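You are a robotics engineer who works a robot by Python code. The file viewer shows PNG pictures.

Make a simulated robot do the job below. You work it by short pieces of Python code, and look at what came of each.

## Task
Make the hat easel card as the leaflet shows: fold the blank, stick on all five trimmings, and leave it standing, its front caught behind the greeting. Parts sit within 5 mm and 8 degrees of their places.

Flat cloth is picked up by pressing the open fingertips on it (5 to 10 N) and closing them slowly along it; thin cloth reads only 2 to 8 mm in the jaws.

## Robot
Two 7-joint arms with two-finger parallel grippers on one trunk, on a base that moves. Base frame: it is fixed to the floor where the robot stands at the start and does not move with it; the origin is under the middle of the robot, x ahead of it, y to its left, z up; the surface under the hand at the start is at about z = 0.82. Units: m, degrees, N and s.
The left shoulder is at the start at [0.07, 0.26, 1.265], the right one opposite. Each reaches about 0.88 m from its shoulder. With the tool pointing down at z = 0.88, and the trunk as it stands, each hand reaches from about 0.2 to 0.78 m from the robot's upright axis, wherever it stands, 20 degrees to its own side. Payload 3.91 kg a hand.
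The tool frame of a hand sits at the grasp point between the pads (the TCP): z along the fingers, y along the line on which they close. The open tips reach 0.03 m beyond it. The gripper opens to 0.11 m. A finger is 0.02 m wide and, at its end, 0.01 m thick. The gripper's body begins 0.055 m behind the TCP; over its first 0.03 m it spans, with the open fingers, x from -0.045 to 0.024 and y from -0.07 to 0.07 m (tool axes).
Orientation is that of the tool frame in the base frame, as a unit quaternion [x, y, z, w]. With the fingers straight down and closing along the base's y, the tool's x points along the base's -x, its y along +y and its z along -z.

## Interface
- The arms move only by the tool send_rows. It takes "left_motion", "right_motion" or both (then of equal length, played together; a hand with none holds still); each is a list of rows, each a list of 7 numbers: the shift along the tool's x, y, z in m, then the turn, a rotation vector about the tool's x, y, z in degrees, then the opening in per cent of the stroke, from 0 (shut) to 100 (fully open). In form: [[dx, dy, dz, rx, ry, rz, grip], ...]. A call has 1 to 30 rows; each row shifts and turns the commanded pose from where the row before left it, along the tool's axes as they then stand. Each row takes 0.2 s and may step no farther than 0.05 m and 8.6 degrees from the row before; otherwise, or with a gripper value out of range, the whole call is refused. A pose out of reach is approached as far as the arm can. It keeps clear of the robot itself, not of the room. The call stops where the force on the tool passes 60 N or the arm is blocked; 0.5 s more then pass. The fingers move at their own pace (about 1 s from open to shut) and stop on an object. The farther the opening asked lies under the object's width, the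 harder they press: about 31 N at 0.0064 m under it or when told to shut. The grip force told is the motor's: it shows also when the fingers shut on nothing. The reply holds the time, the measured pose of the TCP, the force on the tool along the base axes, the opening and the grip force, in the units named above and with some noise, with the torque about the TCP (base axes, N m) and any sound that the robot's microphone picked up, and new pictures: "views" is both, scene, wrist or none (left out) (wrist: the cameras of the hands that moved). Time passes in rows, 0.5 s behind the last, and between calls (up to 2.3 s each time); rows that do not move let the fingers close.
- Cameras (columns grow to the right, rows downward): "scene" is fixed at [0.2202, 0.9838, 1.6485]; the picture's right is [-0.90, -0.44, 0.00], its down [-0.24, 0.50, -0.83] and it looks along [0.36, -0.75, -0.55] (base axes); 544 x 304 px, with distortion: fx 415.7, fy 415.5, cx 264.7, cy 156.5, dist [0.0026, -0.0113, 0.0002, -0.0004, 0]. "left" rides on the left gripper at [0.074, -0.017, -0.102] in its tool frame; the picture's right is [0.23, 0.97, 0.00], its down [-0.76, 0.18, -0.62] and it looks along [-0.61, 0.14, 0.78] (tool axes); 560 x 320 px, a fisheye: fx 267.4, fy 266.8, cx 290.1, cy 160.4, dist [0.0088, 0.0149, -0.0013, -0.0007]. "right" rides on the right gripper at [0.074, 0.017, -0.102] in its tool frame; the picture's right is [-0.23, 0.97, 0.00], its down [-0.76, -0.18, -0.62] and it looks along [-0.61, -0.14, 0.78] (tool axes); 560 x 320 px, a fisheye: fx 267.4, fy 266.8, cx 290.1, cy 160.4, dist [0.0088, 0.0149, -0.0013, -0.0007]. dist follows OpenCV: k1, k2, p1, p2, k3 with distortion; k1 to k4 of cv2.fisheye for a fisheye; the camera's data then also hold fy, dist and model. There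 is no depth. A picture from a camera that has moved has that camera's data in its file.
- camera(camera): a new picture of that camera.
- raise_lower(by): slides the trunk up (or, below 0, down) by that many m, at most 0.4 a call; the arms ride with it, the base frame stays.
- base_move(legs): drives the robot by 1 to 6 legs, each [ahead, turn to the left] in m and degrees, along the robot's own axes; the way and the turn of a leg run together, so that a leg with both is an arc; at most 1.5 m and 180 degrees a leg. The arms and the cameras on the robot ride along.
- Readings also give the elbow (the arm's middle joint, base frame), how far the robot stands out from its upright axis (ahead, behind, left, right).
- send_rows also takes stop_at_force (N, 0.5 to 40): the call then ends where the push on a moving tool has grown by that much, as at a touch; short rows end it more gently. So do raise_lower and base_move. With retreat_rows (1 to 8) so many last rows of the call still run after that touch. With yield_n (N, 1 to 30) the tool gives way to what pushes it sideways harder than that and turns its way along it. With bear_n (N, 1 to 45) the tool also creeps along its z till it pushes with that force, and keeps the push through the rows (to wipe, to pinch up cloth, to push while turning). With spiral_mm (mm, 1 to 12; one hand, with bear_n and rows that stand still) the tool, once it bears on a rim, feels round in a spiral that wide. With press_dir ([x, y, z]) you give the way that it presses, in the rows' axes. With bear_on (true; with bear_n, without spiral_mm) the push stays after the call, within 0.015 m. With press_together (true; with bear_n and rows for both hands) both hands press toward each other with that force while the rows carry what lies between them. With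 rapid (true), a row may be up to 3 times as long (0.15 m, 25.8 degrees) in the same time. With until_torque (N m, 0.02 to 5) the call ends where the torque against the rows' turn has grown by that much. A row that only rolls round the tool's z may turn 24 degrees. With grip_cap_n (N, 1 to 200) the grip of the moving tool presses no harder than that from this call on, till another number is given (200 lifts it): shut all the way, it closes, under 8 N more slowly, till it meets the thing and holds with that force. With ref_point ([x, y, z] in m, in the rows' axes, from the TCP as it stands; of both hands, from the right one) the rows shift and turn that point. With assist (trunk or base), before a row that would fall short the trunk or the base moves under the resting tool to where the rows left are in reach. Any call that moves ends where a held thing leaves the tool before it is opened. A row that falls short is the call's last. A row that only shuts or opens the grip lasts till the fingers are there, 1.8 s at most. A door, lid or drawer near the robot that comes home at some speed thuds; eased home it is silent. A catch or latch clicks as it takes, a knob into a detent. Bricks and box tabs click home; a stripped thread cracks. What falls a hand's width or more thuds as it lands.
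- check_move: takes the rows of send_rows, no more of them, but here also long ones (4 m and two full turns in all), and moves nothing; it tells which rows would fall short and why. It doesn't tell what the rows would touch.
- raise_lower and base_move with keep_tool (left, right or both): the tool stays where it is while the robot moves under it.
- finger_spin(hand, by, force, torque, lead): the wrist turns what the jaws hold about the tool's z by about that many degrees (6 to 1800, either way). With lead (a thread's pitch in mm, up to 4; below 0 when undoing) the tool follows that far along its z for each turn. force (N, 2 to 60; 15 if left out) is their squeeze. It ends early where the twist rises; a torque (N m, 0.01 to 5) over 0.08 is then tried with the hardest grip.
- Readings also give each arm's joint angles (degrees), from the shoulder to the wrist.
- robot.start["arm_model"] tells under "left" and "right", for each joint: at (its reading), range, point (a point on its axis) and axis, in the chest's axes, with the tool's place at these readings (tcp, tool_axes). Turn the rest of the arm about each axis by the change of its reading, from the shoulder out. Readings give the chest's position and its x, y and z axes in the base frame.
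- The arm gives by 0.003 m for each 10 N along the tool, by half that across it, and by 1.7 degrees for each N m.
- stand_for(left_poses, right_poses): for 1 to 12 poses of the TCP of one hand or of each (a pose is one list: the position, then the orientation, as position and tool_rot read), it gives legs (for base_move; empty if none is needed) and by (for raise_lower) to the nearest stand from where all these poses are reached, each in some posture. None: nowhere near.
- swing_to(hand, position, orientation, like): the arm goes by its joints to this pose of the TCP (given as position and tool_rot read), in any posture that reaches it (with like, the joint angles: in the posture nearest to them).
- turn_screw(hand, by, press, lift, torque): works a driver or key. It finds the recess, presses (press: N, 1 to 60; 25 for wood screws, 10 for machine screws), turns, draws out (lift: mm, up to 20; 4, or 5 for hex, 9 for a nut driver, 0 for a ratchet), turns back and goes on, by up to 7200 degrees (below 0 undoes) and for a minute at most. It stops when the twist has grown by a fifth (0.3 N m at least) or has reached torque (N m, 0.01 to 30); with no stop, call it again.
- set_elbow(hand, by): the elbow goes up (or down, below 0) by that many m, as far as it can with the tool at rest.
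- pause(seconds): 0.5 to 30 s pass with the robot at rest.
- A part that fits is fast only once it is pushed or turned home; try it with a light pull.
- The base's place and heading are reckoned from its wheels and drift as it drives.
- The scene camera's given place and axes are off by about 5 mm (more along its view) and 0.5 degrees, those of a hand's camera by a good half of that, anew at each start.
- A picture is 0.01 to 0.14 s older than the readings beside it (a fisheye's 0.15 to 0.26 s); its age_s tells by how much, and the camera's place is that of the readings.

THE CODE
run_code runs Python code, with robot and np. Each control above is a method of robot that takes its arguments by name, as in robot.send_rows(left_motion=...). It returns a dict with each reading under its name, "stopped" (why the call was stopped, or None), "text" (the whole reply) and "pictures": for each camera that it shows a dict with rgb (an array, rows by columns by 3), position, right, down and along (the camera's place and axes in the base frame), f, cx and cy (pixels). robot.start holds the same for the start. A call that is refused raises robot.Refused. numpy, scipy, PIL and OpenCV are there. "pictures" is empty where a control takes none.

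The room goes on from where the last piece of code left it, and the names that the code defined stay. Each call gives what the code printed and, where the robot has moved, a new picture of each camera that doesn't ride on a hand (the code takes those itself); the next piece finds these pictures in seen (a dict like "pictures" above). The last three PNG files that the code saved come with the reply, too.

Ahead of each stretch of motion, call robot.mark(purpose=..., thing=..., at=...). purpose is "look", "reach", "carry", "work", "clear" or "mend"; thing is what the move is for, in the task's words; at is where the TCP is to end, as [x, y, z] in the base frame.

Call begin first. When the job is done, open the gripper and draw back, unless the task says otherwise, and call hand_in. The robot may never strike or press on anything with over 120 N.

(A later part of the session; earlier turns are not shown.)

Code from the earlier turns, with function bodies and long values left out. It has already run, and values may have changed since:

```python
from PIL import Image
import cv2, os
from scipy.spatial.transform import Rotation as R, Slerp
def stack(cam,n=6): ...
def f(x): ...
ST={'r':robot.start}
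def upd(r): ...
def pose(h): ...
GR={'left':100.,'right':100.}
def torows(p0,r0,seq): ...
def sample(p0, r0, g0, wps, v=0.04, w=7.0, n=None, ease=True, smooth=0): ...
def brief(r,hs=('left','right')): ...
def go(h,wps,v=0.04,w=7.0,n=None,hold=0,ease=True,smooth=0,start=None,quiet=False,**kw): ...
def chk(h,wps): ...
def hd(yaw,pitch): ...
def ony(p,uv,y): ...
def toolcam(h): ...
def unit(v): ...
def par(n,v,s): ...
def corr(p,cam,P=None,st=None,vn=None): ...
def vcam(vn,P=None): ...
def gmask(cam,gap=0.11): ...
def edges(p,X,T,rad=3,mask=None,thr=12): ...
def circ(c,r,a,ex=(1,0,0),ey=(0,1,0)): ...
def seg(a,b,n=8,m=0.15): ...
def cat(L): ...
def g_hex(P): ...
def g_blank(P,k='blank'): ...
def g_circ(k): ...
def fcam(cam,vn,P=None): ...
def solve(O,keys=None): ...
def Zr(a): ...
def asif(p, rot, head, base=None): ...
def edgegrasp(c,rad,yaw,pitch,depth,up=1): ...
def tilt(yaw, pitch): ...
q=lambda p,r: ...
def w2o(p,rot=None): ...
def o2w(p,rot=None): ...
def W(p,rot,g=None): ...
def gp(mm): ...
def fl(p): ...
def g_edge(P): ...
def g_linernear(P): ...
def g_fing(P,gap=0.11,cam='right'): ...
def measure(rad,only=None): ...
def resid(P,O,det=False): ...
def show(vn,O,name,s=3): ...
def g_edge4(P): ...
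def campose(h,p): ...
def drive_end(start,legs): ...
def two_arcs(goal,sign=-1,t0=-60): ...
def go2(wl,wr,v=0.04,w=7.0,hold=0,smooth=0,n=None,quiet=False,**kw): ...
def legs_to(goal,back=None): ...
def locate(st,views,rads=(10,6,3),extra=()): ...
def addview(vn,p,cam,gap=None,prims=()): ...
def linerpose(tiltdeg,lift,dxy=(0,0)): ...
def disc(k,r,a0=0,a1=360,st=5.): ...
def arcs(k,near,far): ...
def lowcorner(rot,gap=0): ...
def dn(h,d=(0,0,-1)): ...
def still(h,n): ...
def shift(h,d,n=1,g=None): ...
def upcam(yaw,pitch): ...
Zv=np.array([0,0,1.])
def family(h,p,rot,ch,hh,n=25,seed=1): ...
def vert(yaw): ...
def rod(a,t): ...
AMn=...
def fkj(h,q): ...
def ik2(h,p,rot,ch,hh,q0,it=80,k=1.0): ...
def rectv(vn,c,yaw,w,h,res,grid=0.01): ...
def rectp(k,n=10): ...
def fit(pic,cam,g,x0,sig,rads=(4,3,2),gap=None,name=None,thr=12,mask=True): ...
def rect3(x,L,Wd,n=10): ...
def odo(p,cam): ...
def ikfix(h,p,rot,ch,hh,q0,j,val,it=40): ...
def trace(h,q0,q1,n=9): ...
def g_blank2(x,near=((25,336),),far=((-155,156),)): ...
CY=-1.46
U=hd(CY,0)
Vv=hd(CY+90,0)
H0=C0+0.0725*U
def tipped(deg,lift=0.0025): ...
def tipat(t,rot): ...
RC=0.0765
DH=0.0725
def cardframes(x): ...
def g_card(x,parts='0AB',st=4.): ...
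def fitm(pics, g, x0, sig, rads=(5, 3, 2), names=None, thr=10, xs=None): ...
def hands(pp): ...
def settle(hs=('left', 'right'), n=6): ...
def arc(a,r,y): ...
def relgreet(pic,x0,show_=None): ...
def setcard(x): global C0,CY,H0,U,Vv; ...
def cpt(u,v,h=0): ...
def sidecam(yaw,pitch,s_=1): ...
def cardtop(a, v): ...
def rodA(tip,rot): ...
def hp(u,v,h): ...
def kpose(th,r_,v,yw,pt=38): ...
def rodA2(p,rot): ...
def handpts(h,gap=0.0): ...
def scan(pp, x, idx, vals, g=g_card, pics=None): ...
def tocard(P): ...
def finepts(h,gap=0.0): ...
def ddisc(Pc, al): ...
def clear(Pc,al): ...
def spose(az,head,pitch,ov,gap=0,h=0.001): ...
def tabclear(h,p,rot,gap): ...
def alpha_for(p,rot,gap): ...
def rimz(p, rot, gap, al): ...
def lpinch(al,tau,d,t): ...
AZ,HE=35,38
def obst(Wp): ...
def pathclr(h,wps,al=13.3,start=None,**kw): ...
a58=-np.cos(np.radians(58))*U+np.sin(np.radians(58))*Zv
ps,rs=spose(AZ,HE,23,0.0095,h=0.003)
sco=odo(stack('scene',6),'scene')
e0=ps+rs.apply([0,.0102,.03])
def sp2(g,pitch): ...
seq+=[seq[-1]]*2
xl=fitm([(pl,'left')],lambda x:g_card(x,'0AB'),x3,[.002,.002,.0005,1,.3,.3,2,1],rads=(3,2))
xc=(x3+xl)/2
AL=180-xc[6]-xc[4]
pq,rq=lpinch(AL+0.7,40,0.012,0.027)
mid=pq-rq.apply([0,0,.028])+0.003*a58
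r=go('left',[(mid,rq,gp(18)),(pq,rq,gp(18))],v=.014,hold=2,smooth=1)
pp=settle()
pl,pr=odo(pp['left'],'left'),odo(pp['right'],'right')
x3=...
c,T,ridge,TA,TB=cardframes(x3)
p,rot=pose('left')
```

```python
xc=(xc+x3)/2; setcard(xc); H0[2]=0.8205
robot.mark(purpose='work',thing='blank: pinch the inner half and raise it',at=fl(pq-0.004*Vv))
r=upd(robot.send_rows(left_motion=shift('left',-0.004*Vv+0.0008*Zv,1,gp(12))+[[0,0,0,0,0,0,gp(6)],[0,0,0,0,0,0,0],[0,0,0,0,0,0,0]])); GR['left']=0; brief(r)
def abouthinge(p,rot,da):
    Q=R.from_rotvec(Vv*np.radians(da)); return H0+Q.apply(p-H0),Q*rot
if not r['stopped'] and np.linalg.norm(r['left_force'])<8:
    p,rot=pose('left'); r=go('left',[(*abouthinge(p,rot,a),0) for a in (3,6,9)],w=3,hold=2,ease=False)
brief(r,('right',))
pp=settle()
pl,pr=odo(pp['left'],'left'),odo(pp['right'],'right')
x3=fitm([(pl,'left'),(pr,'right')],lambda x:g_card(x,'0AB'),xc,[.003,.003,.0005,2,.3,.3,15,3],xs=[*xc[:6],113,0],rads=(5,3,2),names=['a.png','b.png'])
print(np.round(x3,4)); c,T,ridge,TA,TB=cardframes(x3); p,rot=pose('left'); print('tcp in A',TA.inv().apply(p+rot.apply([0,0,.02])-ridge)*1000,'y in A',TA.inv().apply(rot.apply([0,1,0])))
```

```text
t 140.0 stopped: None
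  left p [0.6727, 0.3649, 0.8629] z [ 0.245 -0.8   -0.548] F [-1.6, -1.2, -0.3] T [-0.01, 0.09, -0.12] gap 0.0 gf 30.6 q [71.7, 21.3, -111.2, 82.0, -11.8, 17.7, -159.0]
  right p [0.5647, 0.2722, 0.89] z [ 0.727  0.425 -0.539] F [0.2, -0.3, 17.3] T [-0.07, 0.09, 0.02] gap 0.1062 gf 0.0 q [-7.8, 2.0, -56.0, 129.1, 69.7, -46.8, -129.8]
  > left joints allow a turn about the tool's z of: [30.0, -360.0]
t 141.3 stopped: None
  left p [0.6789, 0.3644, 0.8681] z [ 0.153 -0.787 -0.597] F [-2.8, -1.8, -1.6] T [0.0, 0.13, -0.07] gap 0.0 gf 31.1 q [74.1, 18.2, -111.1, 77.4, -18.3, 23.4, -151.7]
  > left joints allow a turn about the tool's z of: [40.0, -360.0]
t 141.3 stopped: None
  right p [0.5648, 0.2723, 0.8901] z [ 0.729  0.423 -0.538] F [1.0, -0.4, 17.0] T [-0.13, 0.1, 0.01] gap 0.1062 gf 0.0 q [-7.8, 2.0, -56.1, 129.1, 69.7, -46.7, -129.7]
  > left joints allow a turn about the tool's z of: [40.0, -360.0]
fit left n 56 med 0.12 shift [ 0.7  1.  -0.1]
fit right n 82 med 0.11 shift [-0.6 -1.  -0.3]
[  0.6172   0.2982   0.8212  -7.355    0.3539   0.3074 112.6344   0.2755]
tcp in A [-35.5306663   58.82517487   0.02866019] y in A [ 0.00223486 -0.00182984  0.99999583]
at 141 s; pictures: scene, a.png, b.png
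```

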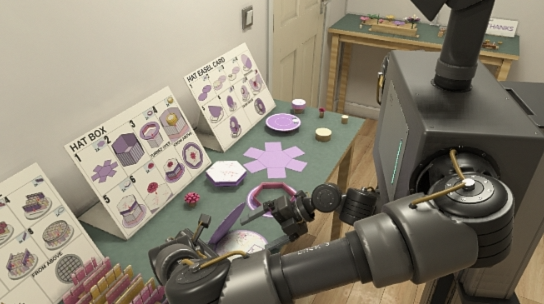

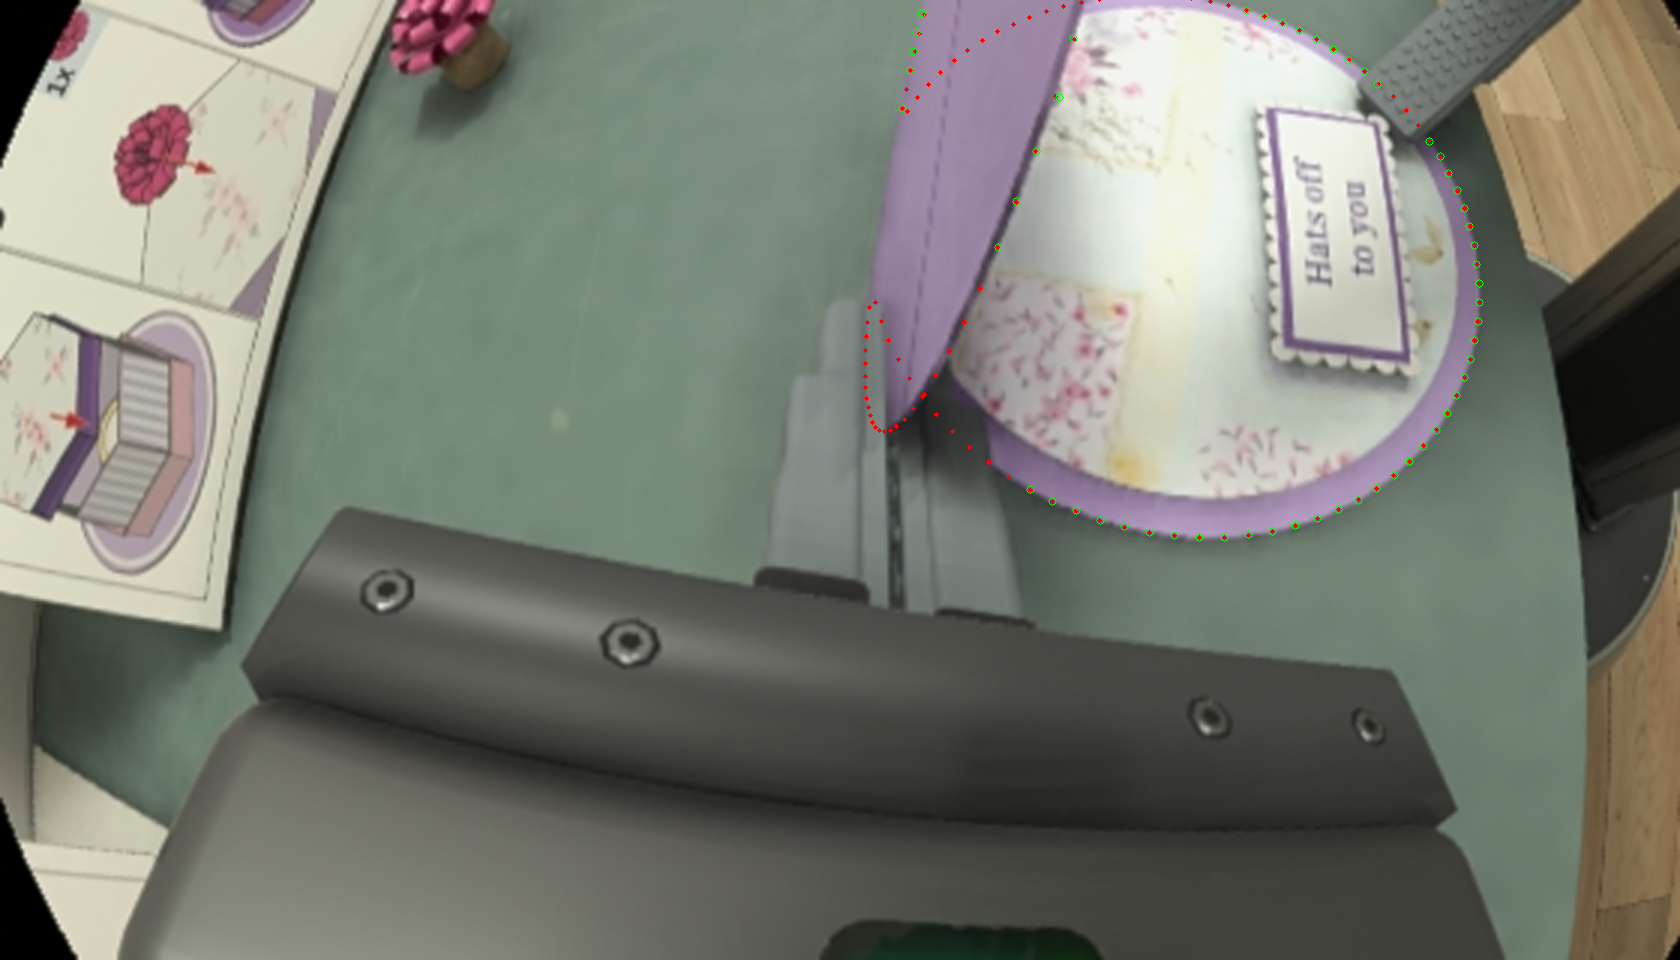

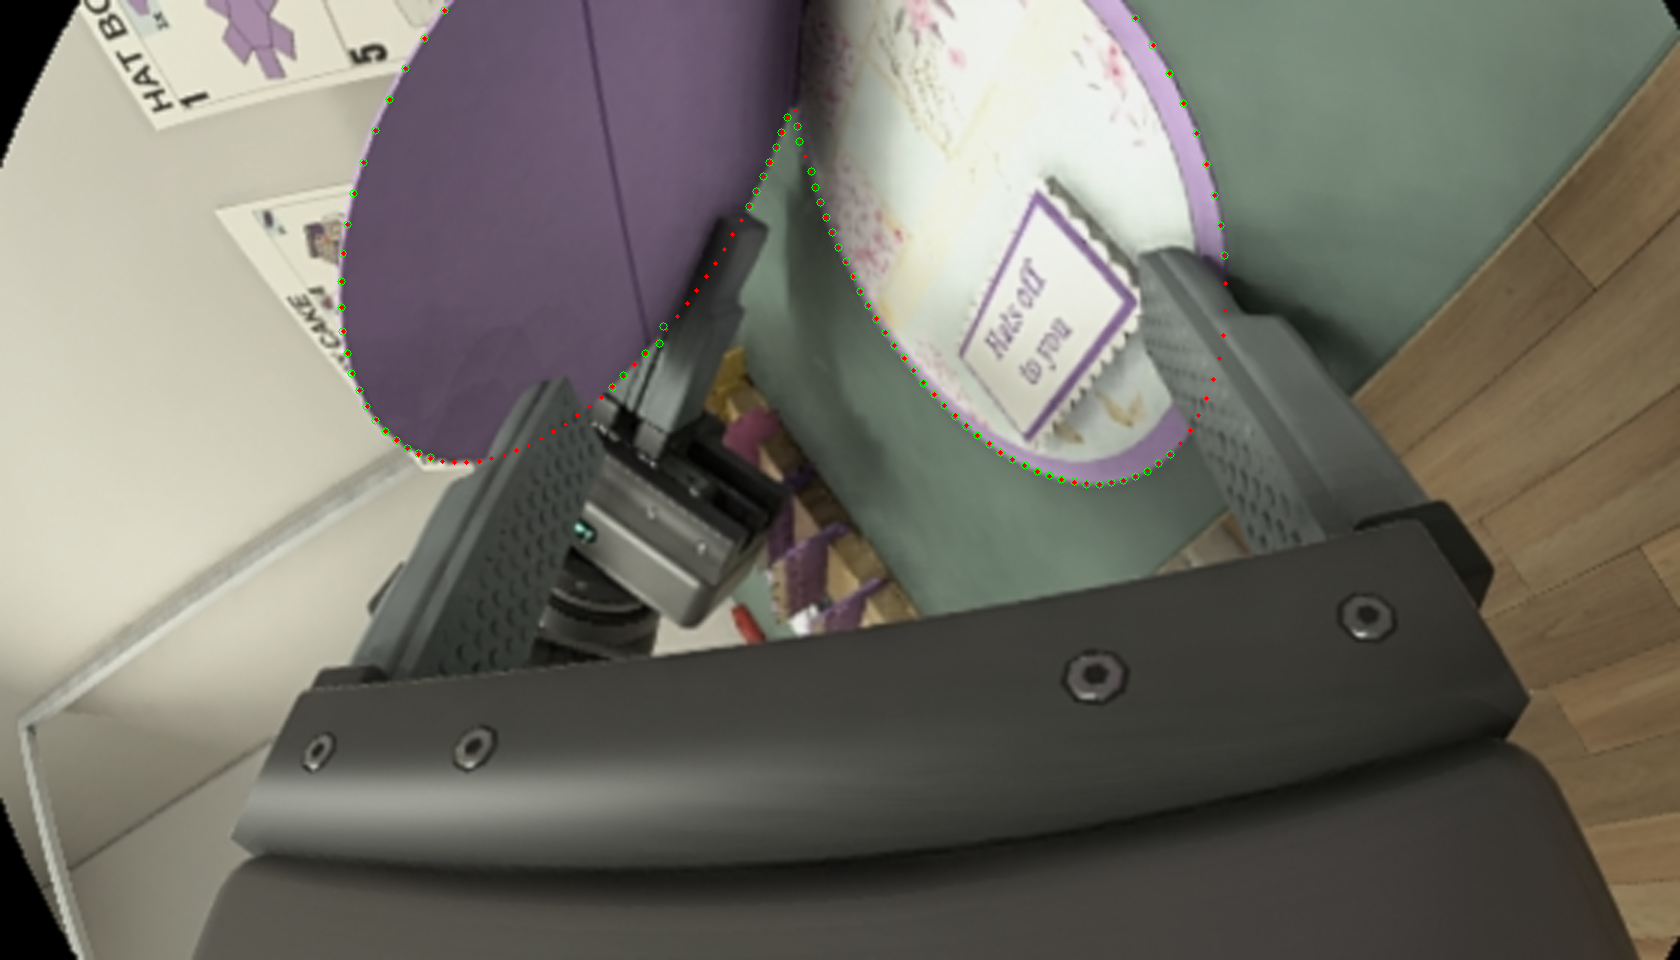

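```python
xc=x3.copy(); xc[4]=0; xc[5]=0; xc[6]=x3[6]+x3[4]; xc[2]=0.8207; setcard(xc); H0[2]=0.8207
cc,T,ridge,TA,TB=cardframes(x3); RG=ridge.copy(); TH=x3[6]+x3[4]; print(RG,TH)
def cardpts(x,parts='0AB'):
    c,T,ridge,TA,TB=cardframes(x); g=np.array([[a,b,0] for a in np.arange(-.0765,.077,.003) for b in np.arange(-.0765,.077,.003) if np.hypot(a,b)<RC]); g=np.vstack([g,circ([0,0,0],RC,np.arange(0,360,2.))[0]]); L=[]
    if '0' in parts: L.append(T.apply(g[g[:,0]<DH])+c)
    if 'A' in parts: L.append(TA.apply(g[(g[:,0]<=0)&(g[:,0]>-DH)])+ridge)
    if 'B' in parts: L.append(TB.apply(g[g[:,0]>=0])+ridge)
    return np.vstack(L)
from scipy.spatial import cKDTree
def handw(h,p,rot,g): return rot.apply(handpts(h,g))+p
LW=handw('left',*pose('left'),0.001)
TIP=np.array([[sx*.0092,sy*.0095,.0295] for sx in(1,-1) for sy in (1,-1)])
def pushpose(m,rot,rad=0.057,v=0.02,off=0.0):
    th=np.radians(TH+m); b=np.cos(th)*U+np.sin(th)*Zv; n=np.sin(th)*U-np.cos(th)*Zv   # n: outer normal
    w=rot.apply(TIP); k=w@n; wt=np.exp(-(k-k.min())/0.002); c=(w*wt[:,None]).sum(0)/wt.sum(); c=c+n*(k.min()-c@n)
    return RG+b*rad+Vv*v+n*(0.0007+off)-c
r=ST['r']; ch=np.array(r['chest position']); hh=r['robot x, y, heading'][2]
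for head,pitch in [(90,40),(90,55),(80,50),(100,45)]:
    rot=sidecam(CY+head,pitch); print(head,pitch)
    for m in (0,30,60,90,110,130):
        p=pushpose(m,rot); x=x3.copy(); x[7]=m; Wp=handw('right',p,rot,0); HP=handpts('right',0); tr=cKDTree(cardpts(x))
        print('  ',m,p.round(3),'card(rest of hand)',round(tr.query(Wp[HP[:,2]<0.003])[0].min()*1000),'left',round(cKDTree(LW).query(Wp)[0].min()*1000),obst(Wp),ik2('right',p,rot,ch,hh,r['right_joint angles'])[:3])
```

```text
[0.66100835 0.29221446 0.88835117] 112.98831505980857
90 40
   0 [0.649 0.297 0.967] card(rest of hand) 5 left 64 [120. 131. 197.] (array([  14.,  -23.,    4.,  122.,   39., -115., -172.]), 72.0, 0)
   30 [0.626 0.3   0.949] card(rest of hand) 11 left 70 [103. 117. 186.] (array([   9.,  -23.,   -1.,  123.,   44., -115., -172.]), 69.7, 0)
   60 [0.61  0.302 0.923] card(rest of hand) 13 left 63 [ 76.  98. 175.] (array([ 58.,  40., -86., 123., -30., -32., -14.]), 0.0, 21)
   90 [0.6   0.304 0.893] card(rest of hand) 12 left 56 [ 47.  77. 167.] (array([ 47.,  39., -77., 120., -32., -33., -22.]), 0.0, 24)
   110 [0.61  0.302 0.876] card(rest of hand) 7 left 47 [ 30.  63. 167.] (array([ 42.,  38., -72., 117., -33., -31., -27.]), 0.0, 27)
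   130 [0.626 0.3   0.864] card(rest of hand) 2 left 32 [ 17.  51. 170.] (array([ 40.,  38., -69., 113., -34., -28., -30.]), 0.0, 31)
90 55
   0 [0.65  0.303 0.97 ] card(rest of hand) 8 left 60 [120. 155. 193.] (array([  18.,  -15.,  -14.,  120.,   33., -115., -164.]), 25.8, 0)
   30 [0.627 0.307 0.953] card(rest of hand) 15 left 55 [103. 142. 182.] (array([  14.,  -13.,  -19.,  121.,   37., -115., -164.]), 12.7, 0)
   60 [0.611 0.31  0.926] card(rest of hand) 19 left 51 [ 76. 121. 171.] (array([  10.,  -13.,  -20.,  121.,   39., -113., -166.]), 0.0, 2)
   90 [0.601 0.311 0.897] card(rest of hand) 18 left 54 [ 47. 102. 164.] (array([   5.,  -18.,  -16.,  119.,   35., -108., -170.]), 0.0, 2)
   110 [0.611 0.309 0.88 ] card(rest of hand) 14 left 45 [ 30.  90. 164.] (array([   4.,  -23.,   -8.,  116.,   26., -105., -172.]), 2.4, 0)
   130 [0.626 0.306 0.867] card(rest of hand) 7 left 32 [ 17.  80. 167.] (array([   5.,  -23.,   -1.,  113.,   21., -103., -172.]), 32.6, 0)
80 50
   0 [0.647 0.301 0.97 ] card(rest of hand) 3 left 61 [121. 146. 194.] (array([  16.,   -9.,  -22.,  124.,   47., -113., -160.]), 0.0, 2)
   30 [0.624 0.304 0.952] card(rest of hand) 12 left 65 [103. 132. 184.] (array([  12.,   -8.,  -26.,  125.,   50., -110., -160.]), 0.0, 5)
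   60 [0.609 0.307 0.925] card(rest of hand) 17 left 62 [ 76. 113. 172.] (array([   7.,  -11.,  -25.,  125.,   50., -105., -164.]), 0.0, 8)
   90 [0.599 0.31  0.896] card(rest of hand) 18 left 53 [ 47.  97. 162.] (array([   1.,  -19.,  -18.,  122.,   44.,  -99., -171.]), 0.0, 1)
   110 [0.609 0.309 0.879] card(rest of hand) 16 left 44 [ 29.  84. 163.] (array([  -1.,  -23.,   -7.,  119.,   34.,  -97., -172.]), 32.4, 0)
   130 [0.624 0.305 0.865] card(rest of hand) 12 left 31 [ 16.  71. 166.] (array([   1.,  -23.,    2.,  117.,   27.,  -96., -172.]), 74.5, 0)
100 45
   0 [0.653 0.299 0.967] card(rest of hand) 10 left 66 [119. 137. 196.] (array([  19.,  -23.,   12.,  119.,   22., -115., -172.]), 109.8, 0)
   30 [0.629 0.304 0.951] card(rest of hand) 15 left 67 [103. 127. 184.] (array([  14.,  -23.,    6.,  120.,   27., -115., -172.]), 94.5, 0)
   60 [0.613 0.305 0.924] card(rest of hand) 16 left 62 [ 76. 108. 173.] (array([   9.,  -23.,    5.,  120.,   29., -115., -172.]), 98.0, 0)
   90 [0.603 0.304 0.894] card(rest of hand) 13 left 57 [ 47.  87. 168.] (array([ 56.,  37., -83., 117., -40., -23., -20.]), 0.0, 27)
   110 [0.613 0.303 0.878] card(rest of hand) 1 left 48 [ 30.  73. 168.] (array([ 52.,  37., -78., 113., -41., -22., -24.]), 0.0, 31)
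   130 [0.629 0.301 0.865] card(rest of hand) 1 left 34 [ 17.  62. 170.] (array([ 50.,  37., -75., 109., -42., -19., -28.]), 0.0, 35)
at 141 s; pictures: none, as the robot has not moved
```

```python
p0,r0=pose('right'); hdg=hd(CY+HE,0)
pw=p0+0.028*Zv-0.04*hdg
for head,pitch in [(90,50),(80,50),(90,60)]:
    rot=sidecam(CY+head,pitch)
    via=tipat(cpt(-0.02,-0.085,0.14),sidecam(CY+65,45)); via2=tipat(cpt(0.045,-0.05,0.15),rot)
    print(head,pitch)
    chk('right',[(pw,r0,None),(via,sidecam(CY+65,45),None),(via2,rot,None)]+[(pushpose(m,rot),rot,None) for m in (0,30,60,90,110,130)])
q=np.array(ST['r']['right_joint angles'])
for pz in [(pw,r0),(via,sidecam(CY+65,45))]:
    qq=q.copy()
    for q5 in range(80,-50,-15):
        qq,e,el=ikfix('right',*pz,ch,hh,qq,4,q5); print(qq.round(0),e,el)
    print()
```

```text
90 50
right hand would fall short: row 2, 3, 4, 5, 6, 7 (row 2: the arm would meet the robot's body; short by 0.094 m and 31.0 degrees; another posture of the arm reaches the last pose; with assist the robot looks for a place from which the rows are in reach)
80 50
right hand would fall short: row 2, 3, 4, 5, 6, 7, 8, 9 (row 2: the arm would meet the robot's body; short by 0.094 m and 31.0 degrees; another posture of the arm reaches the last pose; with assist the robot looks for a place from which the rows are in reach)
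90 60
right hand would fall short: row 2, 3, 4, 5, 6, 7, 8, 9 (row 2: the arm would meet the robot's body; short by 0.094 m and 31.0 degrees; another posture of the arm reaches the last pose; with assist the robot looks for a place from which the rows are in reach)
[ -12.   -1.  -59.  139.   80.  -43. -146.] 0.0 [ 0.25 -0.    0.89]
[ -20.   -7.  -50.  138.   65.  -45. -145.] 0.0 [0.2  0.01 0.9 ]
[ -27.  -13.  -41.  138.   50.  -46. -143.] 0.0 [0.15 0.04 0.93]
[ -32.  -20.  -32.  138.   35.  -46. -141.] 0.0 [0.12 0.07 0.95]
[ -37.  -28.  -24.  138.   20.  -47. -139.] 0.0 [0.09 0.11 0.98]
[ -41.  -36.  -16.  138.    5.  -47. -136.] 0.0 [0.08 0.15 1.02]
[ -43.  -45.   -7.  138.  -10.  -47. -134.] 0.0 [0.08 0.19 1.05]
[ -43.  -54.    3.  138.  -25.  -47. -132.] 0.0 [0.1  0.23 1.08]
[ -40.  -62.   16.  138.  -40.  -46. -130.] 0.0 [0.12 0.27 1.1 ]

[  41.   37.  -96.  153.   80.  -87. -106.] 0.0 [ 0.58 -0.14  1.02]
[  19.   30.  -63.  152.   65.  -97. -117.] 0.0 [ 0.49 -0.13  0.94]
[   5.   15.  -38.  150.   50. -104. -129.] 0.0 [ 0.4  -0.07  0.9 ]
[  -3.   -3.  -19.  149.   35. -109. -140.] 0.0 [0.32 0.02 0.88]
[  -5.  -23.   -2.  149.   20. -112. -152.] 0.0 [0.28 0.12 0.91]
[  -1.  -42.   17.  149.    5. -113. -162.] 0.0 [0.26 0.22 0.97]
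[  14.  -58.   45.  149.  -10. -113. -173.] 0.0 [0.29 0.3  1.06]
[  52.  -66.   96.  149.  -25. -111. -184.] 0.0 [0.35 0.35 1.15]
[  89.  -57.  146.  150.  -40. -107. -195.] 0.0 [0.43 0.35 1.23]
at 141 s; pictures: scene
```

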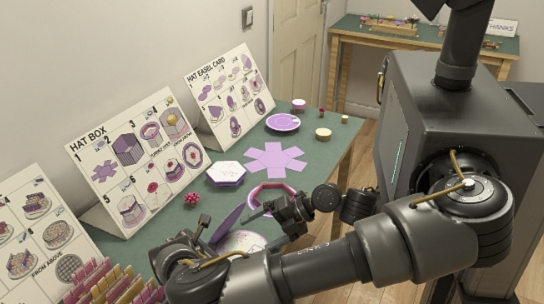

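```python
def manifold(h,p,rot,q):
    out=[]
    for s_ in (1,-1):
        qq=np.array(q,float); qq,e,el=ikfix(h,p,rot,ch,hh,qq,0,qq[0]); L=[]; prev=None
        for k in range(14):
            a,M,J,pts=fkj(h,qq); n=np.linalg.svd(J)[2][-1]
            if prev is None: n*=s_*np.sign(n[0])
            elif n@prev<0: n=-n
            prev=n; j=np.abs(n).argmax(); qq=qq+n*18; qq,e,el=ikfix(h,p,rot,ch,hh,qq,j,qq[j],15); L.append((qq.round(0),e,el))
        out=L[::-1] if s_==1 else out+L
    lo,hi=AMn[h]['rg'].T
    for qq,e,el in out: print('   ',qq,e,el,'margin',np.minimum(qq-lo,hi-qq).min())
pw=p0+0.015*Zv-0.035*hdg
r1=sidecam(CY+70,33); v1=tipat(cpt(-0.045,-0.095,0.075),r1)
r2=sidecam(CY+90,35); v2=tipat(cpt(0.03,-0.105,0.10),r2)
manifold('right',v1,r1,[-5,25,-60,130,55,-55,-90])
for pitch in (40,50):
    rot=sidecam(CY+90,pitch); v3=tipat(cpt(0.055,-0.06,0.125),rot)
    chk('right',[(pw,r0,None),(v1,r1,None),(v2,r2,None),(v3,rot,None)]+[(pushpose(m,rot),rot,None) for m in (0,30,60,90,110,130)])
```

```text
[  68.    1. -197.  146.  132.  -30.  -68.] 0.0 [0.65 0.08 1.09] margin -50.0
    [  70.   10. -187.  145.  120.  -33.  -69.] 0.0 [0.66 0.03 1.1 ] margin -40.0
    [  70.   18. -177.  144.  107.  -36.  -70.] 0.0 [ 0.67 -0.02  1.11] margin -30.0
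    [  69.   27. -168.  143.   95.  -39.  -69.] 0.0 [ 0.66 -0.07  1.11] margin -21.0
    [  66.   34. -158.  143.   83.  -41.  -68.] 0.0 [ 0.65 -0.12  1.11] margin -11.0
    [  62.   41. -147.  142.   71.  -42.  -66.] 0.0 [ 0.63 -0.15  1.1 ] margin 0.0
    [  56.   46. -136.  142.   59.  -44.  -65.] 0.0 [ 0.61 -0.19  1.09] margin 2.0
    [  49.   51. -123.  141.   49.  -44.  -62.] 0.0 [ 0.59 -0.21  1.08] margin 3.0
    [  41.   53. -111.  141.   39.  -45.  -60.] 0.0 [ 0.56 -0.23  1.07] margin 3.0
    [ 33.  55. -98. 141.  30. -46. -58.] 0.0 [ 0.54 -0.25  1.06] margin 3.0
    [ 24.  55. -85. 141.  21. -46. -57.] 0.0 [ 0.51 -0.26  1.04] margin 3.0
    [ 16.  54. -72. 141.  12. -46. -55.] 0.0 [ 0.49 -0.26  1.03] margin 3.0
    [  8.  52. -60. 140.   2. -46. -52.] 0.0 [ 0.46 -0.26  1.01] margin 4.0
    [  1.  49. -48. 140.  -8. -46. -50.] 0.0 [ 0.43 -0.26  1.  ] margin 4.0
    [ -9.  38. -25. 141. -31. -46. -45.] 0.0 [ 0.37 -0.23  0.96] margin 3.0
    [-12.  32. -16. 141. -44. -45. -42.] 0.0 [ 0.35 -0.21  0.94] margin 3.0
    [-13.  24.  -6. 141. -57. -44. -40.] 0.0 [ 0.33 -0.17  0.92] margin 3.0
    [-13.  16.   2. 142. -70. -42. -37.] 0.0 [ 0.31 -0.13  0.9 ] margin 2.0
    [-12.   8.  11. 143. -83. -41. -36.] 0.0 [ 0.3  -0.09  0.89] margin 1.0
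    [ -9.  -0.  20. 143. -96. -38. -34.] 0.0 [ 0.29 -0.04  0.88] margin -12.0
    [  -6.   -8.   30.  144. -109.  -36.  -34.] 0.0 [0.3  0.02 0.88] margin -25.0
    [  -1.  -15.   40.  145. -121.  -33.  -35.] 0.0 [0.31 0.07 0.89] margin -37.0
    [   5.  -21.   52.  146. -133.  -30.  -36.] 0.0 [0.33 0.11 0.9 ] margin -49.0
    [  12.  -26.   63.  147. -143.  -28.  -39.] 0.0 [0.36 0.14 0.92] margin -59.0
    [  20.  -28.   75.  147. -152.  -26.  -41.] 0.0 [0.39 0.17 0.94] margin -68.0
    [  28.  -30.   87.  148. -162.  -25.  -45.] 0.0 [0.42 0.19 0.96] margin -78.0
    [  36.  -29.  100.  148. -171.  -24.  -48.] 0.0 [0.46 0.2  0.98] margin -87.0
    [  44.  -27.  113.  148. -180.  -23.  -52.] 0.0 [0.49 0.2  1.  ] margin -96.0
every row is in reach
every row is in reach
at 141 s; pictures: scene
```

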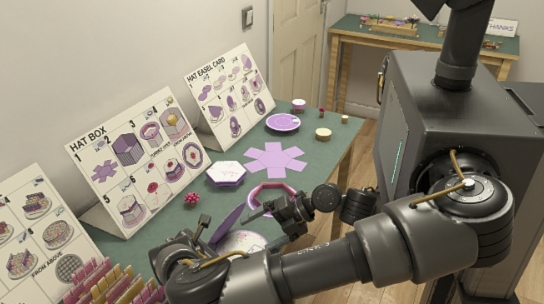

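```python
rp=sidecam(CY+90,45)
v1=tipat(cpt(-0.05,-0.095,0.08),r1); v2=tipat(cpt(0.035,-0.105,0.105),r2); v3=tipat(cpt(0.062,-0.06,0.125),rp)
pre_p=pushpose(0,rp,off=0.012)
pw=p0+0.022*Zv-0.042*hdg
wps=[(pw,r0,gp(15)),(v1,r1,0),(v2,r2,0),(v3,rp,0),(pre_p,rp,0)]
seqA=sample(p0,r0,GR['right'],wps[:1],n=7)
seqB=sample(pw,r0,gp(15),wps[1:],v=.028,w=6.5,smooth=2)
seq=[(p0+0.003*Zv,r0,GR['right'])]+[(p+0.003*Zv,r_,g) for p,r_,g in seqA]+seqB
tAB=cKDTree(cardpts(x3,'AB')); xl_=x3.copy(); Q=R.from_rotvec(Vv*np.radians(25)); t0=cKDTree(Q.apply(cardpts(x3,'0')-H0)+H0)
for p,rot,g in seq:
    Wp=handw('right',p,rot,g*.0011); print(p.round(3),round(g),'AB',round(tAB.query(Wp)[0].min()*1000),'lifted base',round(t0.query(Wp)[0].min()*1000),'left',round(cKDTree(LW).query(Wp)[0].min()*1000),obst(Wp),(tocard(p+rot.apply([0,g*.00055+.0102,.03]))*1000).round())
print(robot.check_move(right_motion=torows(p0,r0,seq)[:30])['text'],len(seq))
```

```text
[0.565 0.272 0.893] 99 AB 19 lifted base 36 left 91 [  3.  75. 202.] [-56. -38.   2.]
[0.562 0.27  0.895] 92 AB 24 lifted base 32 left 94 [  8.  78. 205.] [-58. -39.   7.]
[0.556 0.267 0.899] 78 AB 33 lifted base 25 left 102 [ 18.  83. 209.] [-60. -41.  18.]
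[0.55  0.263 0.902] 63 AB 42 lifted base 18 left 110 [ 29.  88. 214.] [-62. -42.  28.]
[0.544 0.26  0.906] 49 AB 51 lifted base 11 left 117 [ 39.  93. 218.] [-64. -44.  38.]
[0.538 0.256 0.91 ] 35 AB 61 lifted base 8 left 124 [ 49.  98. 223.] [-66. -46.  49.]
[0.532 0.253 0.913] 21 AB 70 lifted base 15 left 133 [ 59. 104. 227.] [-68. -48.  59.]
[0.529 0.251 0.915] 14 AB 75 lifted base 19 left 137 [ 65. 107. 230.] [-69. -49.  64.]
[0.531 0.242 0.913] 12 AB 74 lifted base 20 left 143 [ 63.  98. 236.] [-66. -56.  62.]
[0.533 0.232 0.914] 10 AB 73 lifted base 23 left 150 [ 65.  91. 244.] [-63. -64.  64.]
[0.536 0.22  0.914] 7 AB 72 lifted base 29 left 155 [ 67.  88. 255.] [-60. -74.  66.]
[0.54  0.208 0.915] 4 AB 72 lifted base 35 left 161 [ 69.  75. 266.] [-56. -84.  68.]
[0.547 0.196 0.917] 2 AB 68 lifted base 40 left 165 [ 72.  64. 277.] [-49. -93.  72.]
[0.56  0.187 0.921] 0 AB 59 lifted base 44 left 165 [ 77.  59. 286.] [-36. -99.  76.]
[0.581 0.179 0.927] 0 AB 44 lifted base 49 left 163 [ 82.  65. 295.] [ -16. -104.   82.]
[0.606 0.174 0.934] 0 AB 30 lifted base 59 left 161 [ 90.  73. 301.] [   7. -106.   89.]
[0.629 0.175 0.943] 0 AB 26 lifted base 70 left 157 [ 98.  83. 303.] [  27. -102.   97.]
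[0.647 0.186 0.952] 0 AB 20 lifted base 80 left 147 [106.  95. 295.] [ 44. -91. 105.]
[0.659 0.206 0.961] 0 AB 18 lifted base 89 left 134 [113. 112. 279.] [ 53. -72. 112.]
[0.664 0.23  0.966] 0 AB 21 lifted base 95 left 120 [118. 120. 258.] [ 55. -48. 118.]
[0.664 0.255 0.969] 0 AB 19 lifted base 96 left 100 [122. 126. 235.] [ 52. -22. 121.]
[0.662 0.278 0.971] 0 AB 15 lifted base 96 left 80 [123. 134. 215.] [ 47.   0. 123.]
[0.661 0.297 0.973] 0 AB 12 lifted base 95 left 65 [125. 143. 199.] [ 43.  19. 124.]
every row is in reach 23
at 141 s; pictures: scene
```

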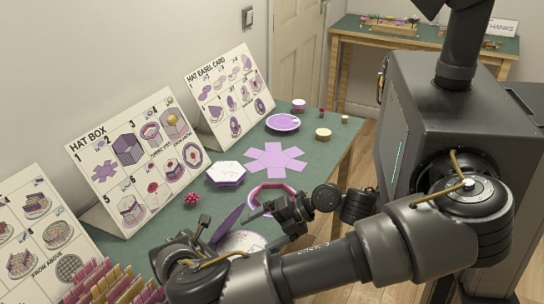

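```python
robot.mark(purpose='reach',thing='blank: back of the outer half',at=fl(pre_p))
seq+=[seq[-1]]*2
r=upd(robot.send_rows(right_motion=torows(p0,r0,seq))); GR['right']=0; brief(r)
pp=settle()
pl,pr=odo(pp['left'],'left'),odo(pp['right'],'right')
print(pose('right')[0]-pre_p)
Image.fromarray(cv2.resize(pp['left']['rgb'],None,fx=2,fy=2,interpolation=cv2.INTER_CUBIC)).save('l.png')
Image.fromarray(cv2.resize(pp['right']['rgb'],None,fx=2,fy=2,interpolation=cv2.INTER_CUBIC)).save('r.png')
```

```text
t 146.6 stopped: None
  left p [0.681, 0.3644, 0.8668] z [ 0.158 -0.786 -0.597] F [0.5, -0.1, 0.1] T [-0.01, -0.04, 0.0] gap 0.0 gf 31.1 q [74.3, 18.4, -111.0, 77.8, -18.2, 23.1, -151.7]
  right p [0.6616, 0.2981, 0.9655] z [ 0.092  0.698 -0.71 ] F [-0.2, 0.2, 0.4] T [-0.03, 0.01, 0.03] gap 0.0 gf 24.0 q [72.8, 39.9, -89.1, 120.0, -40.5, -23.1, -0.4]
  > right joints allow a turn about the tool's z of: [170.0, -170.0]
[ 0.00068291  0.0002936  -0.00692278]
at 147 s; pictures: scene, l.png, r.png
```

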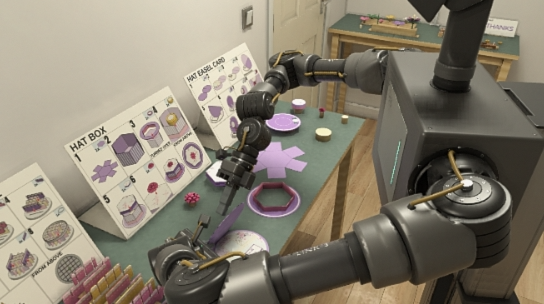

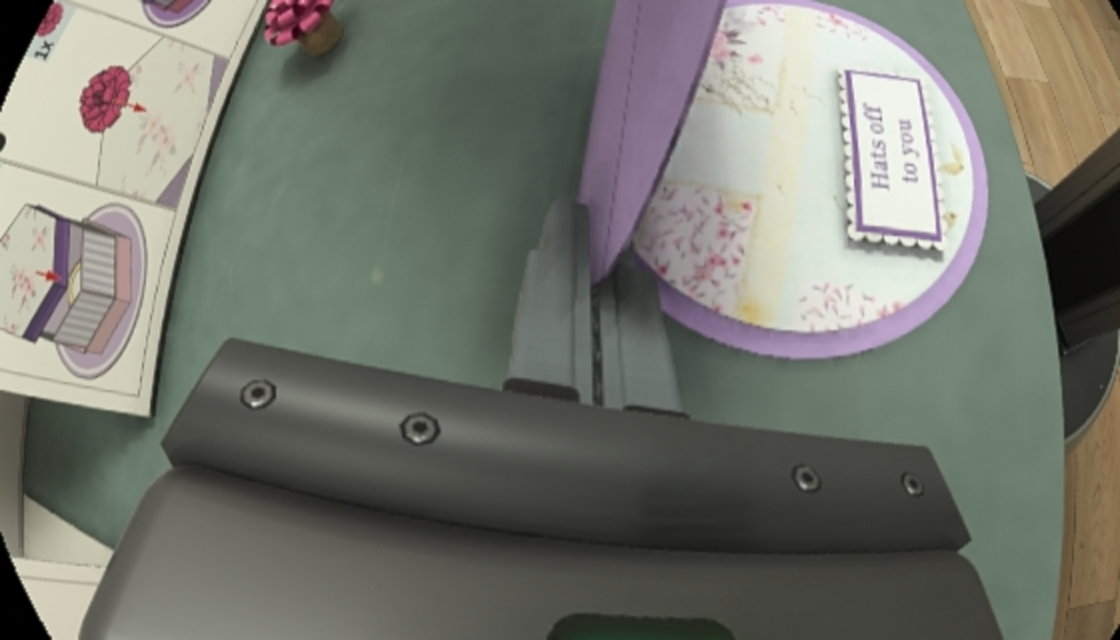

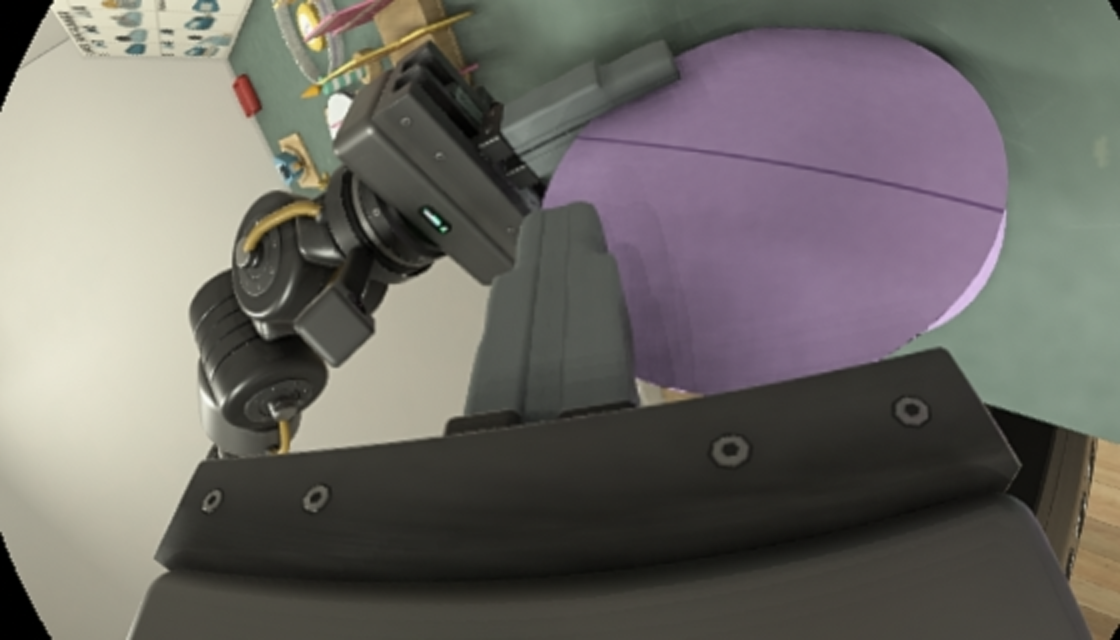

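```python
x3=fitm([(pl,'left'),(pr,'right')],lambda x:g_card(x,'0AB'),x3,[.003,.003,.001,2,2,.5,3,2],rads=(5,3,2)); print(x3.round(4))
xc=x3.copy(); setcard(xc); cc,T,ridge,TA,TB=cardframes(x3); RG=ridge.copy(); TH=x3[6]+x3[4]; print(RG,TH)
robot.mark(purpose='work',thing='blank: fold the outer half down at the mid crease',at=fl(pushpose(85,rp)))
r=go('right',[(pushpose(m,rp),rp,0) for m in range(0,86,5)],v=.008,hold=3); brief(r,('left',)); print(r.get('right_mean force'),r.get('left_mean force'))
pp=settle()
pl,pr=odo(pp['left'],'left'),odo(pp['right'],'right')
x4=fitm([(pl,'left'),(pr,'right')],lambda x:g_card(x,'0AB'),x3,[.003,.003,.001,2,2,1,5,90],xs=[*x3[:7],82],rads=(9,6,4,2),names=['a.png','b.png']); print(x4.round(4))
```

```text
fit left n 59 med 0.06 shift [ 0.3  1.2 -0. ]
fit right n 58 med 0.12 shift [-0.5 -1.3 -0.1]
[  0.6193   0.2989   0.8213  -6.7287   0.3972   0.5881 112.8775   0.5786]
[0.66277863 0.293129   0.88837194] 113.27467946589495
t 150.0 stopped: None
  right p [0.602, 0.3059, 0.8987] z [ 0.092  0.698 -0.71 ] F [-0.5, -0.5, 0.1] T [0.02, 0.01, -0.02] gap 0.0 gf 24.6 q [61.2, 36.7, -92.3, 121.4, -31.8, -34.8, -9.3]
  > right joints allow a turn about the tool's z of: [180.0, -170.0]
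t 150.0 stopped: None
  left p [0.6811, 0.3647, 0.8666] z [ 0.154 -0.787 -0.598] F [0.7, 0.3, -0.9] T [0.0, -0.05, 0.05] gap 0.0 gf 31.0 q [74.0, 18.3, -111.1, 77.4, -18.0, 23.2, -151.9]
  > right joints allow a turn about the tool's z of: [180.0, -170.0]
[0.21, -0.11, 0.43] [-0.2, -0.16, -0.42]
fit left n 58 med 0.13 shift [-0.1  0.6 -0.3]
fit right n 77 med 0.09 shift [ 0.2 -0.5  0.7]
[  0.6191   0.2989   0.8208  -6.6109   0.099    0.8181 113.1952  85.1245]
at 150 s; pictures: scene, a.png, b.png
```

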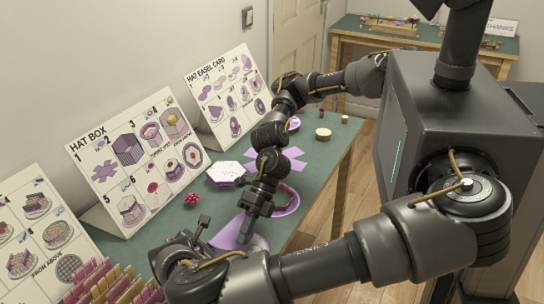

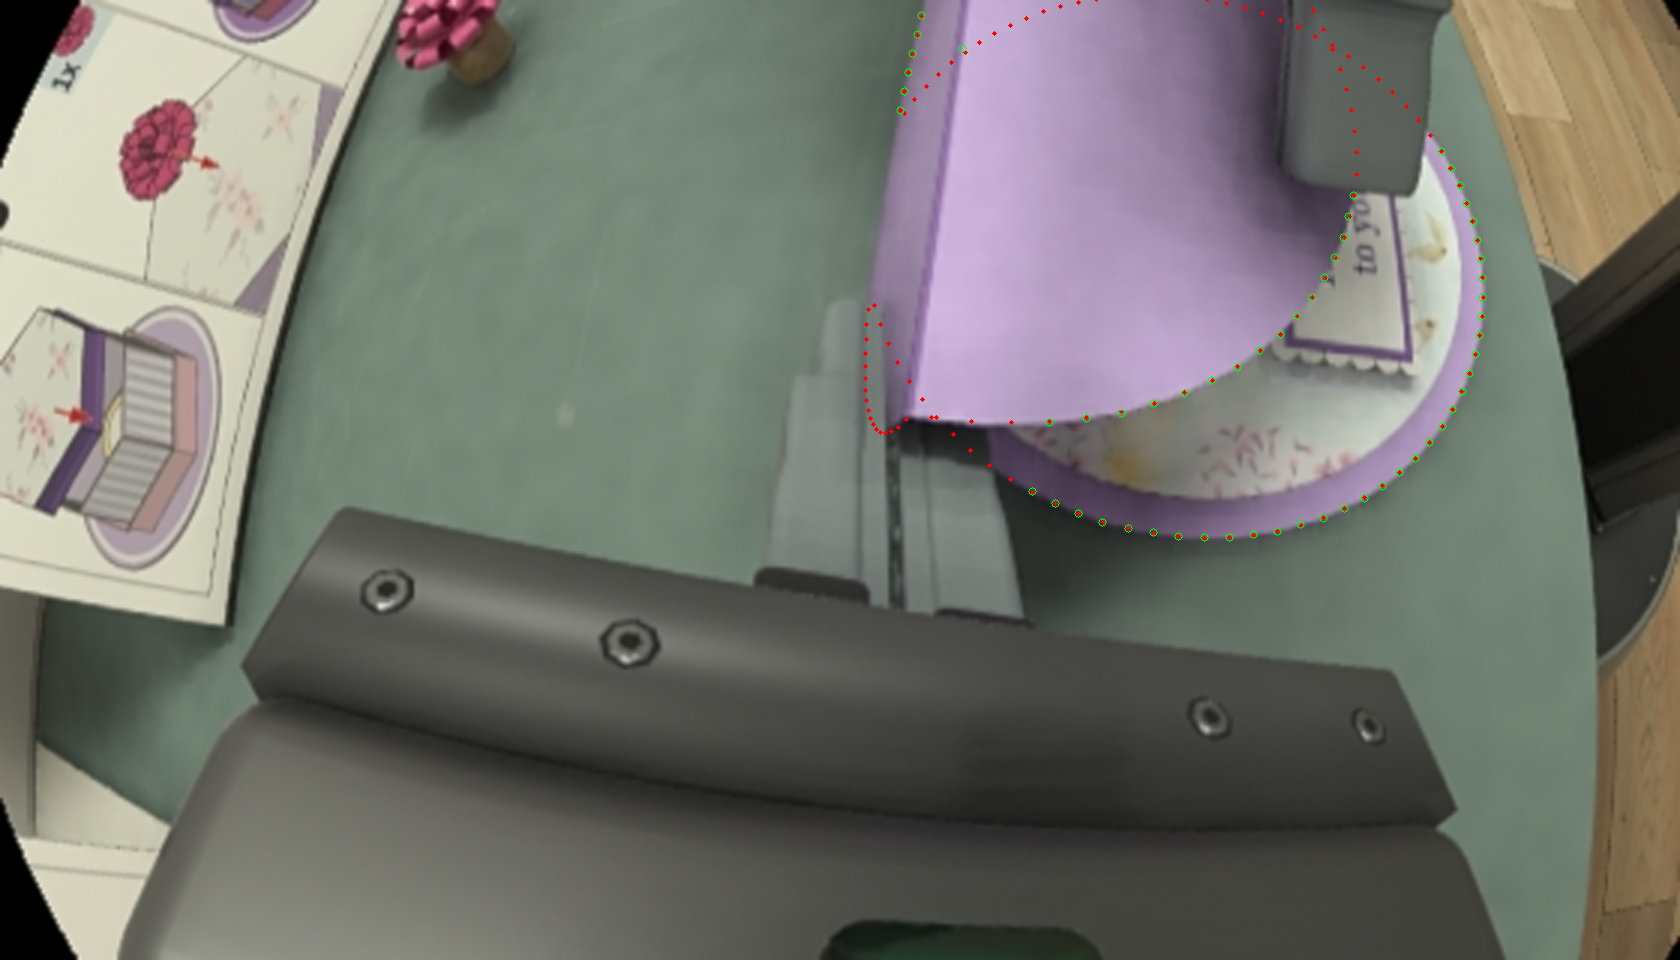

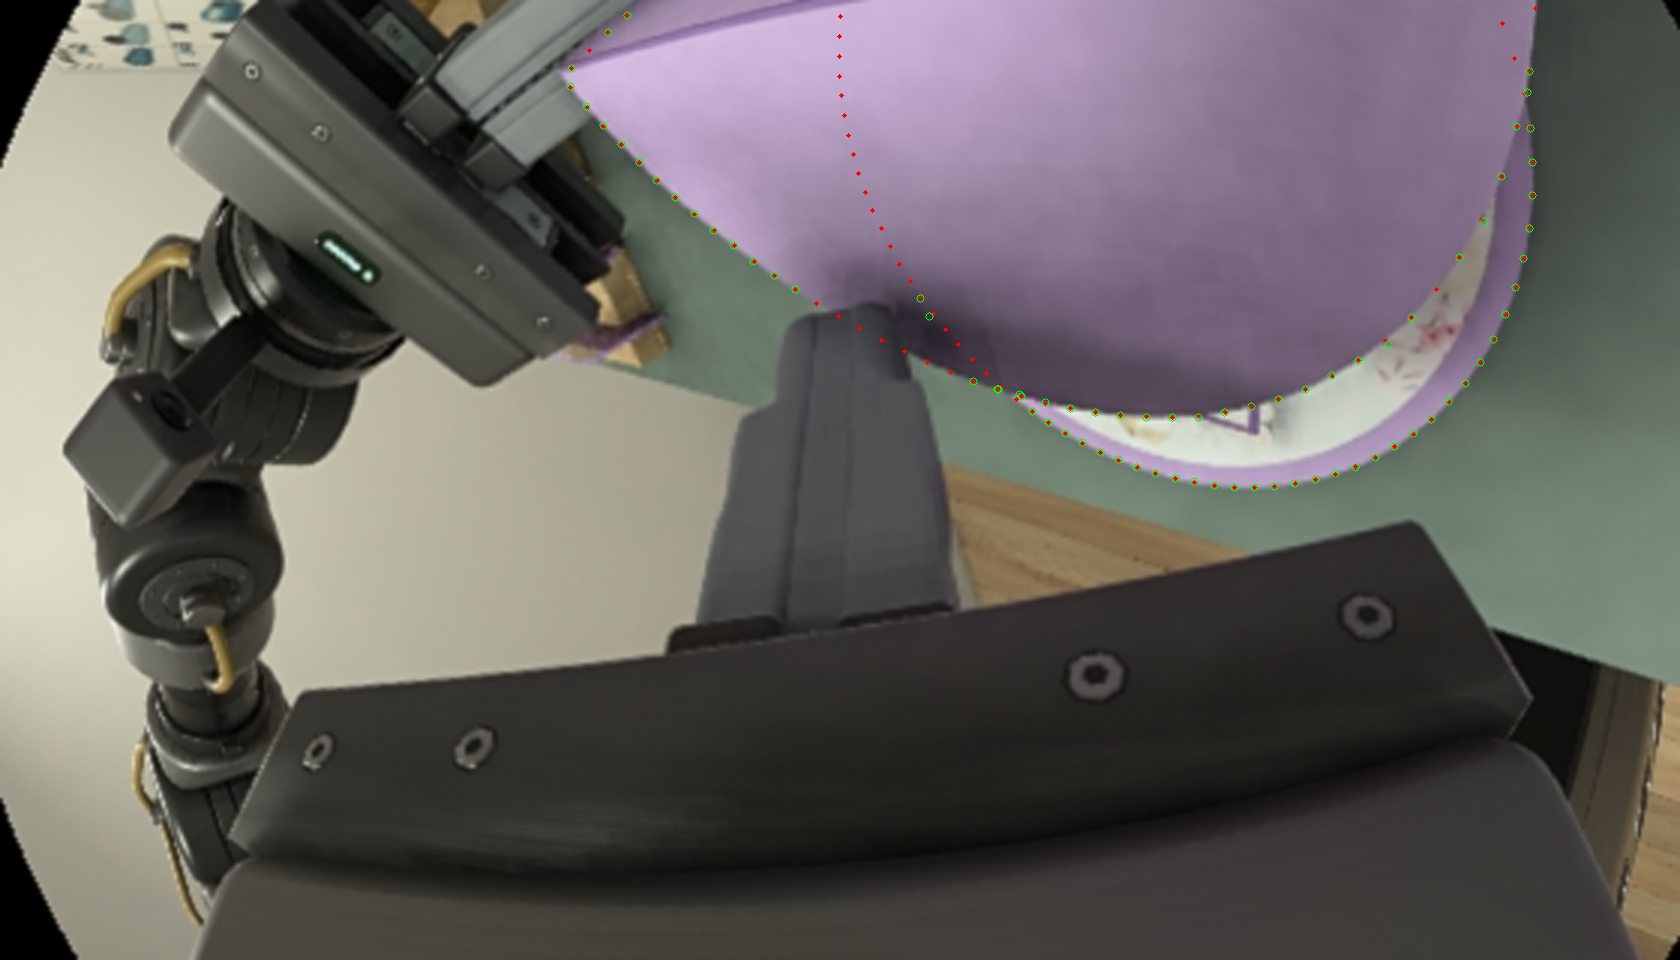

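```python
xc=x4.copy(); setcard(xc); cc,T,ridge,TA,TB=cardframes(x4); TH0=x4[6]+x4[4]; H0=cc+T.apply([DH,0,0]); print(H0,TH0)
pL,rL=pose('left')
def state(th,m):
    global RG,TH
    TH=th; RG=H0+DH*(np.cos(np.radians(th))*U+np.sin(np.radians(th))*Zv)
    tip=RG+RC*(np.cos(np.radians(th+m))*U+np.sin(np.radians(th+m))*Zv)
    return (*abouthinge(pL,rL,TH0-th),0),(pushpose(m,rp),rp,0),tip
off=pose('right')[0]-state(TH0,x4[7])[1][0]; print('right offset',off)
path=[(TH0,91),(TH0,97),(113.8,102.5),(115,107.5),(117,111),(119.5,112),(121.5,110.5),(123.5,107.3),(125.2,104.2),(126.3,102.2)]
sl,sr=[],[]
for th,m in path:
    a,b,tip=state(th,m); sl.append(a); sr.append(b)
    Wl=handw('left',a[0],a[1],.001); Wr=handw('right',b[0],b[1],0)
    print(th,m,(tocard(tip)*1000).round(1),obst(Wl),obst(Wr),round(cKDTree(Wl).query(Wr)[0].min()*1000))
sl+=[sl[-1]]*3; sr+=[sr[-1]]*3
robot.mark(purpose='work',thing='blank: tip of the outer half behind the greeting',at=fl(sr[-1][0]))
r=upd(robot.send_rows(left_motion=torows(pL,rL,sl),right_motion=torows(*pose('right'),sr),stop_at_force=8)); brief(r); print(r.get('right_mean force'),r.get('left_mean force'))
pp=settle()
pl,pr=odo(pp['left'],'left'),odo(pp['right'],'right')
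x5=fitm([(pl,'left'),(pr,'right')],lambda x:g_card(x,'0AB'),x4,[.003,.003,.001,2,2,1,15,20],xs=[*x4[:6],126.3,102],rads=(5,3,2),names=['a.png','b.png']); print(x5.round(4))
```

```text
[0.6910934  0.29050529 0.82097326] 113.29421009944151
right offset [ 0.00060738 -0.00103286  0.00029138]
113.29421009944151 91 [-25.9   0.   35.9] [ 18. 188.  24.] [ 45.  85. 165.] 55
113.29421009944151 97 [-22.2   0.   28.8] [ 18. 188.  24.] [ 39.  81. 165.] 52
113.8 102.5 [-18.4   0.   21.8] [ 18. 188.  23.] [ 34.  77. 165.] 50
115 107.5 [-14.5  -0.   14.8] [ 18. 188.  21.] [ 28.  73. 165.] 47
117 111 [-11.6   0.    8.5] [ 17. 188.  19.] [ 23.  69. 165.] 45
119.5 112 [-10.8   0.    4. ] [ 16. 188.  15.] [ 19.  66. 165.] 45
121.5 110.5 [-12.5  -0.    2.3] [ 16. 188.  13.] [ 18.  65. 165.] 45
123.5 107.3 [-15.9  -0.    1.9] [ 13. 188.  11.] [ 17.  66. 164.] 46
125.2 104.2 [-19.1   0.    1.9] [ 11. 188.   9.] [ 17.  66. 164.] 47
126.3 102.2 [-21.1   0.    1.9] [ 10. 188.   9.] [ 17.  66. 164.] 48
t 153.6 stopped: None
  left p [0.67, 0.3675, 0.8596] z [ 0.288 -0.805 -0.519] F [0.3, -0.1, 0.6] T [-0.01, -0.02, 0.01] gap 0.0 gf 31.2 q [70.2, 22.7, -111.2, 83.7, -8.6, 15.5, -162.6]
  right p [0.6015, 0.3055, 0.8648] z [ 0.083  0.705 -0.704] F [-0.7, 0.1, 0.2] T [0.06, 0.01, 0.0] gap 0.0 gf 24.1 q [56.3, 36.6, -92.5, 116.9, -26.4, -32.7, -17.4]
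  > left joints allow a turn about the tool's z of: [30.0, -360.0]
  > right joints allow a turn about the tool's z of: [200.0, -160.0]
[-0.1, -0.03, 0.26] [0.36, 0.01, 0.98]
fit left n 60 med 0.09 shift [ 0.8 -0.5  0.4]
fit right n 58 med 0.18 shift [-0.7  0.6 -0.7]
[  0.6182   0.2981   0.8212  -6.7448   0.3251   0.0959 125.7718 101.3622]
at 154 s; pictures: scene, a.png, b.png
```

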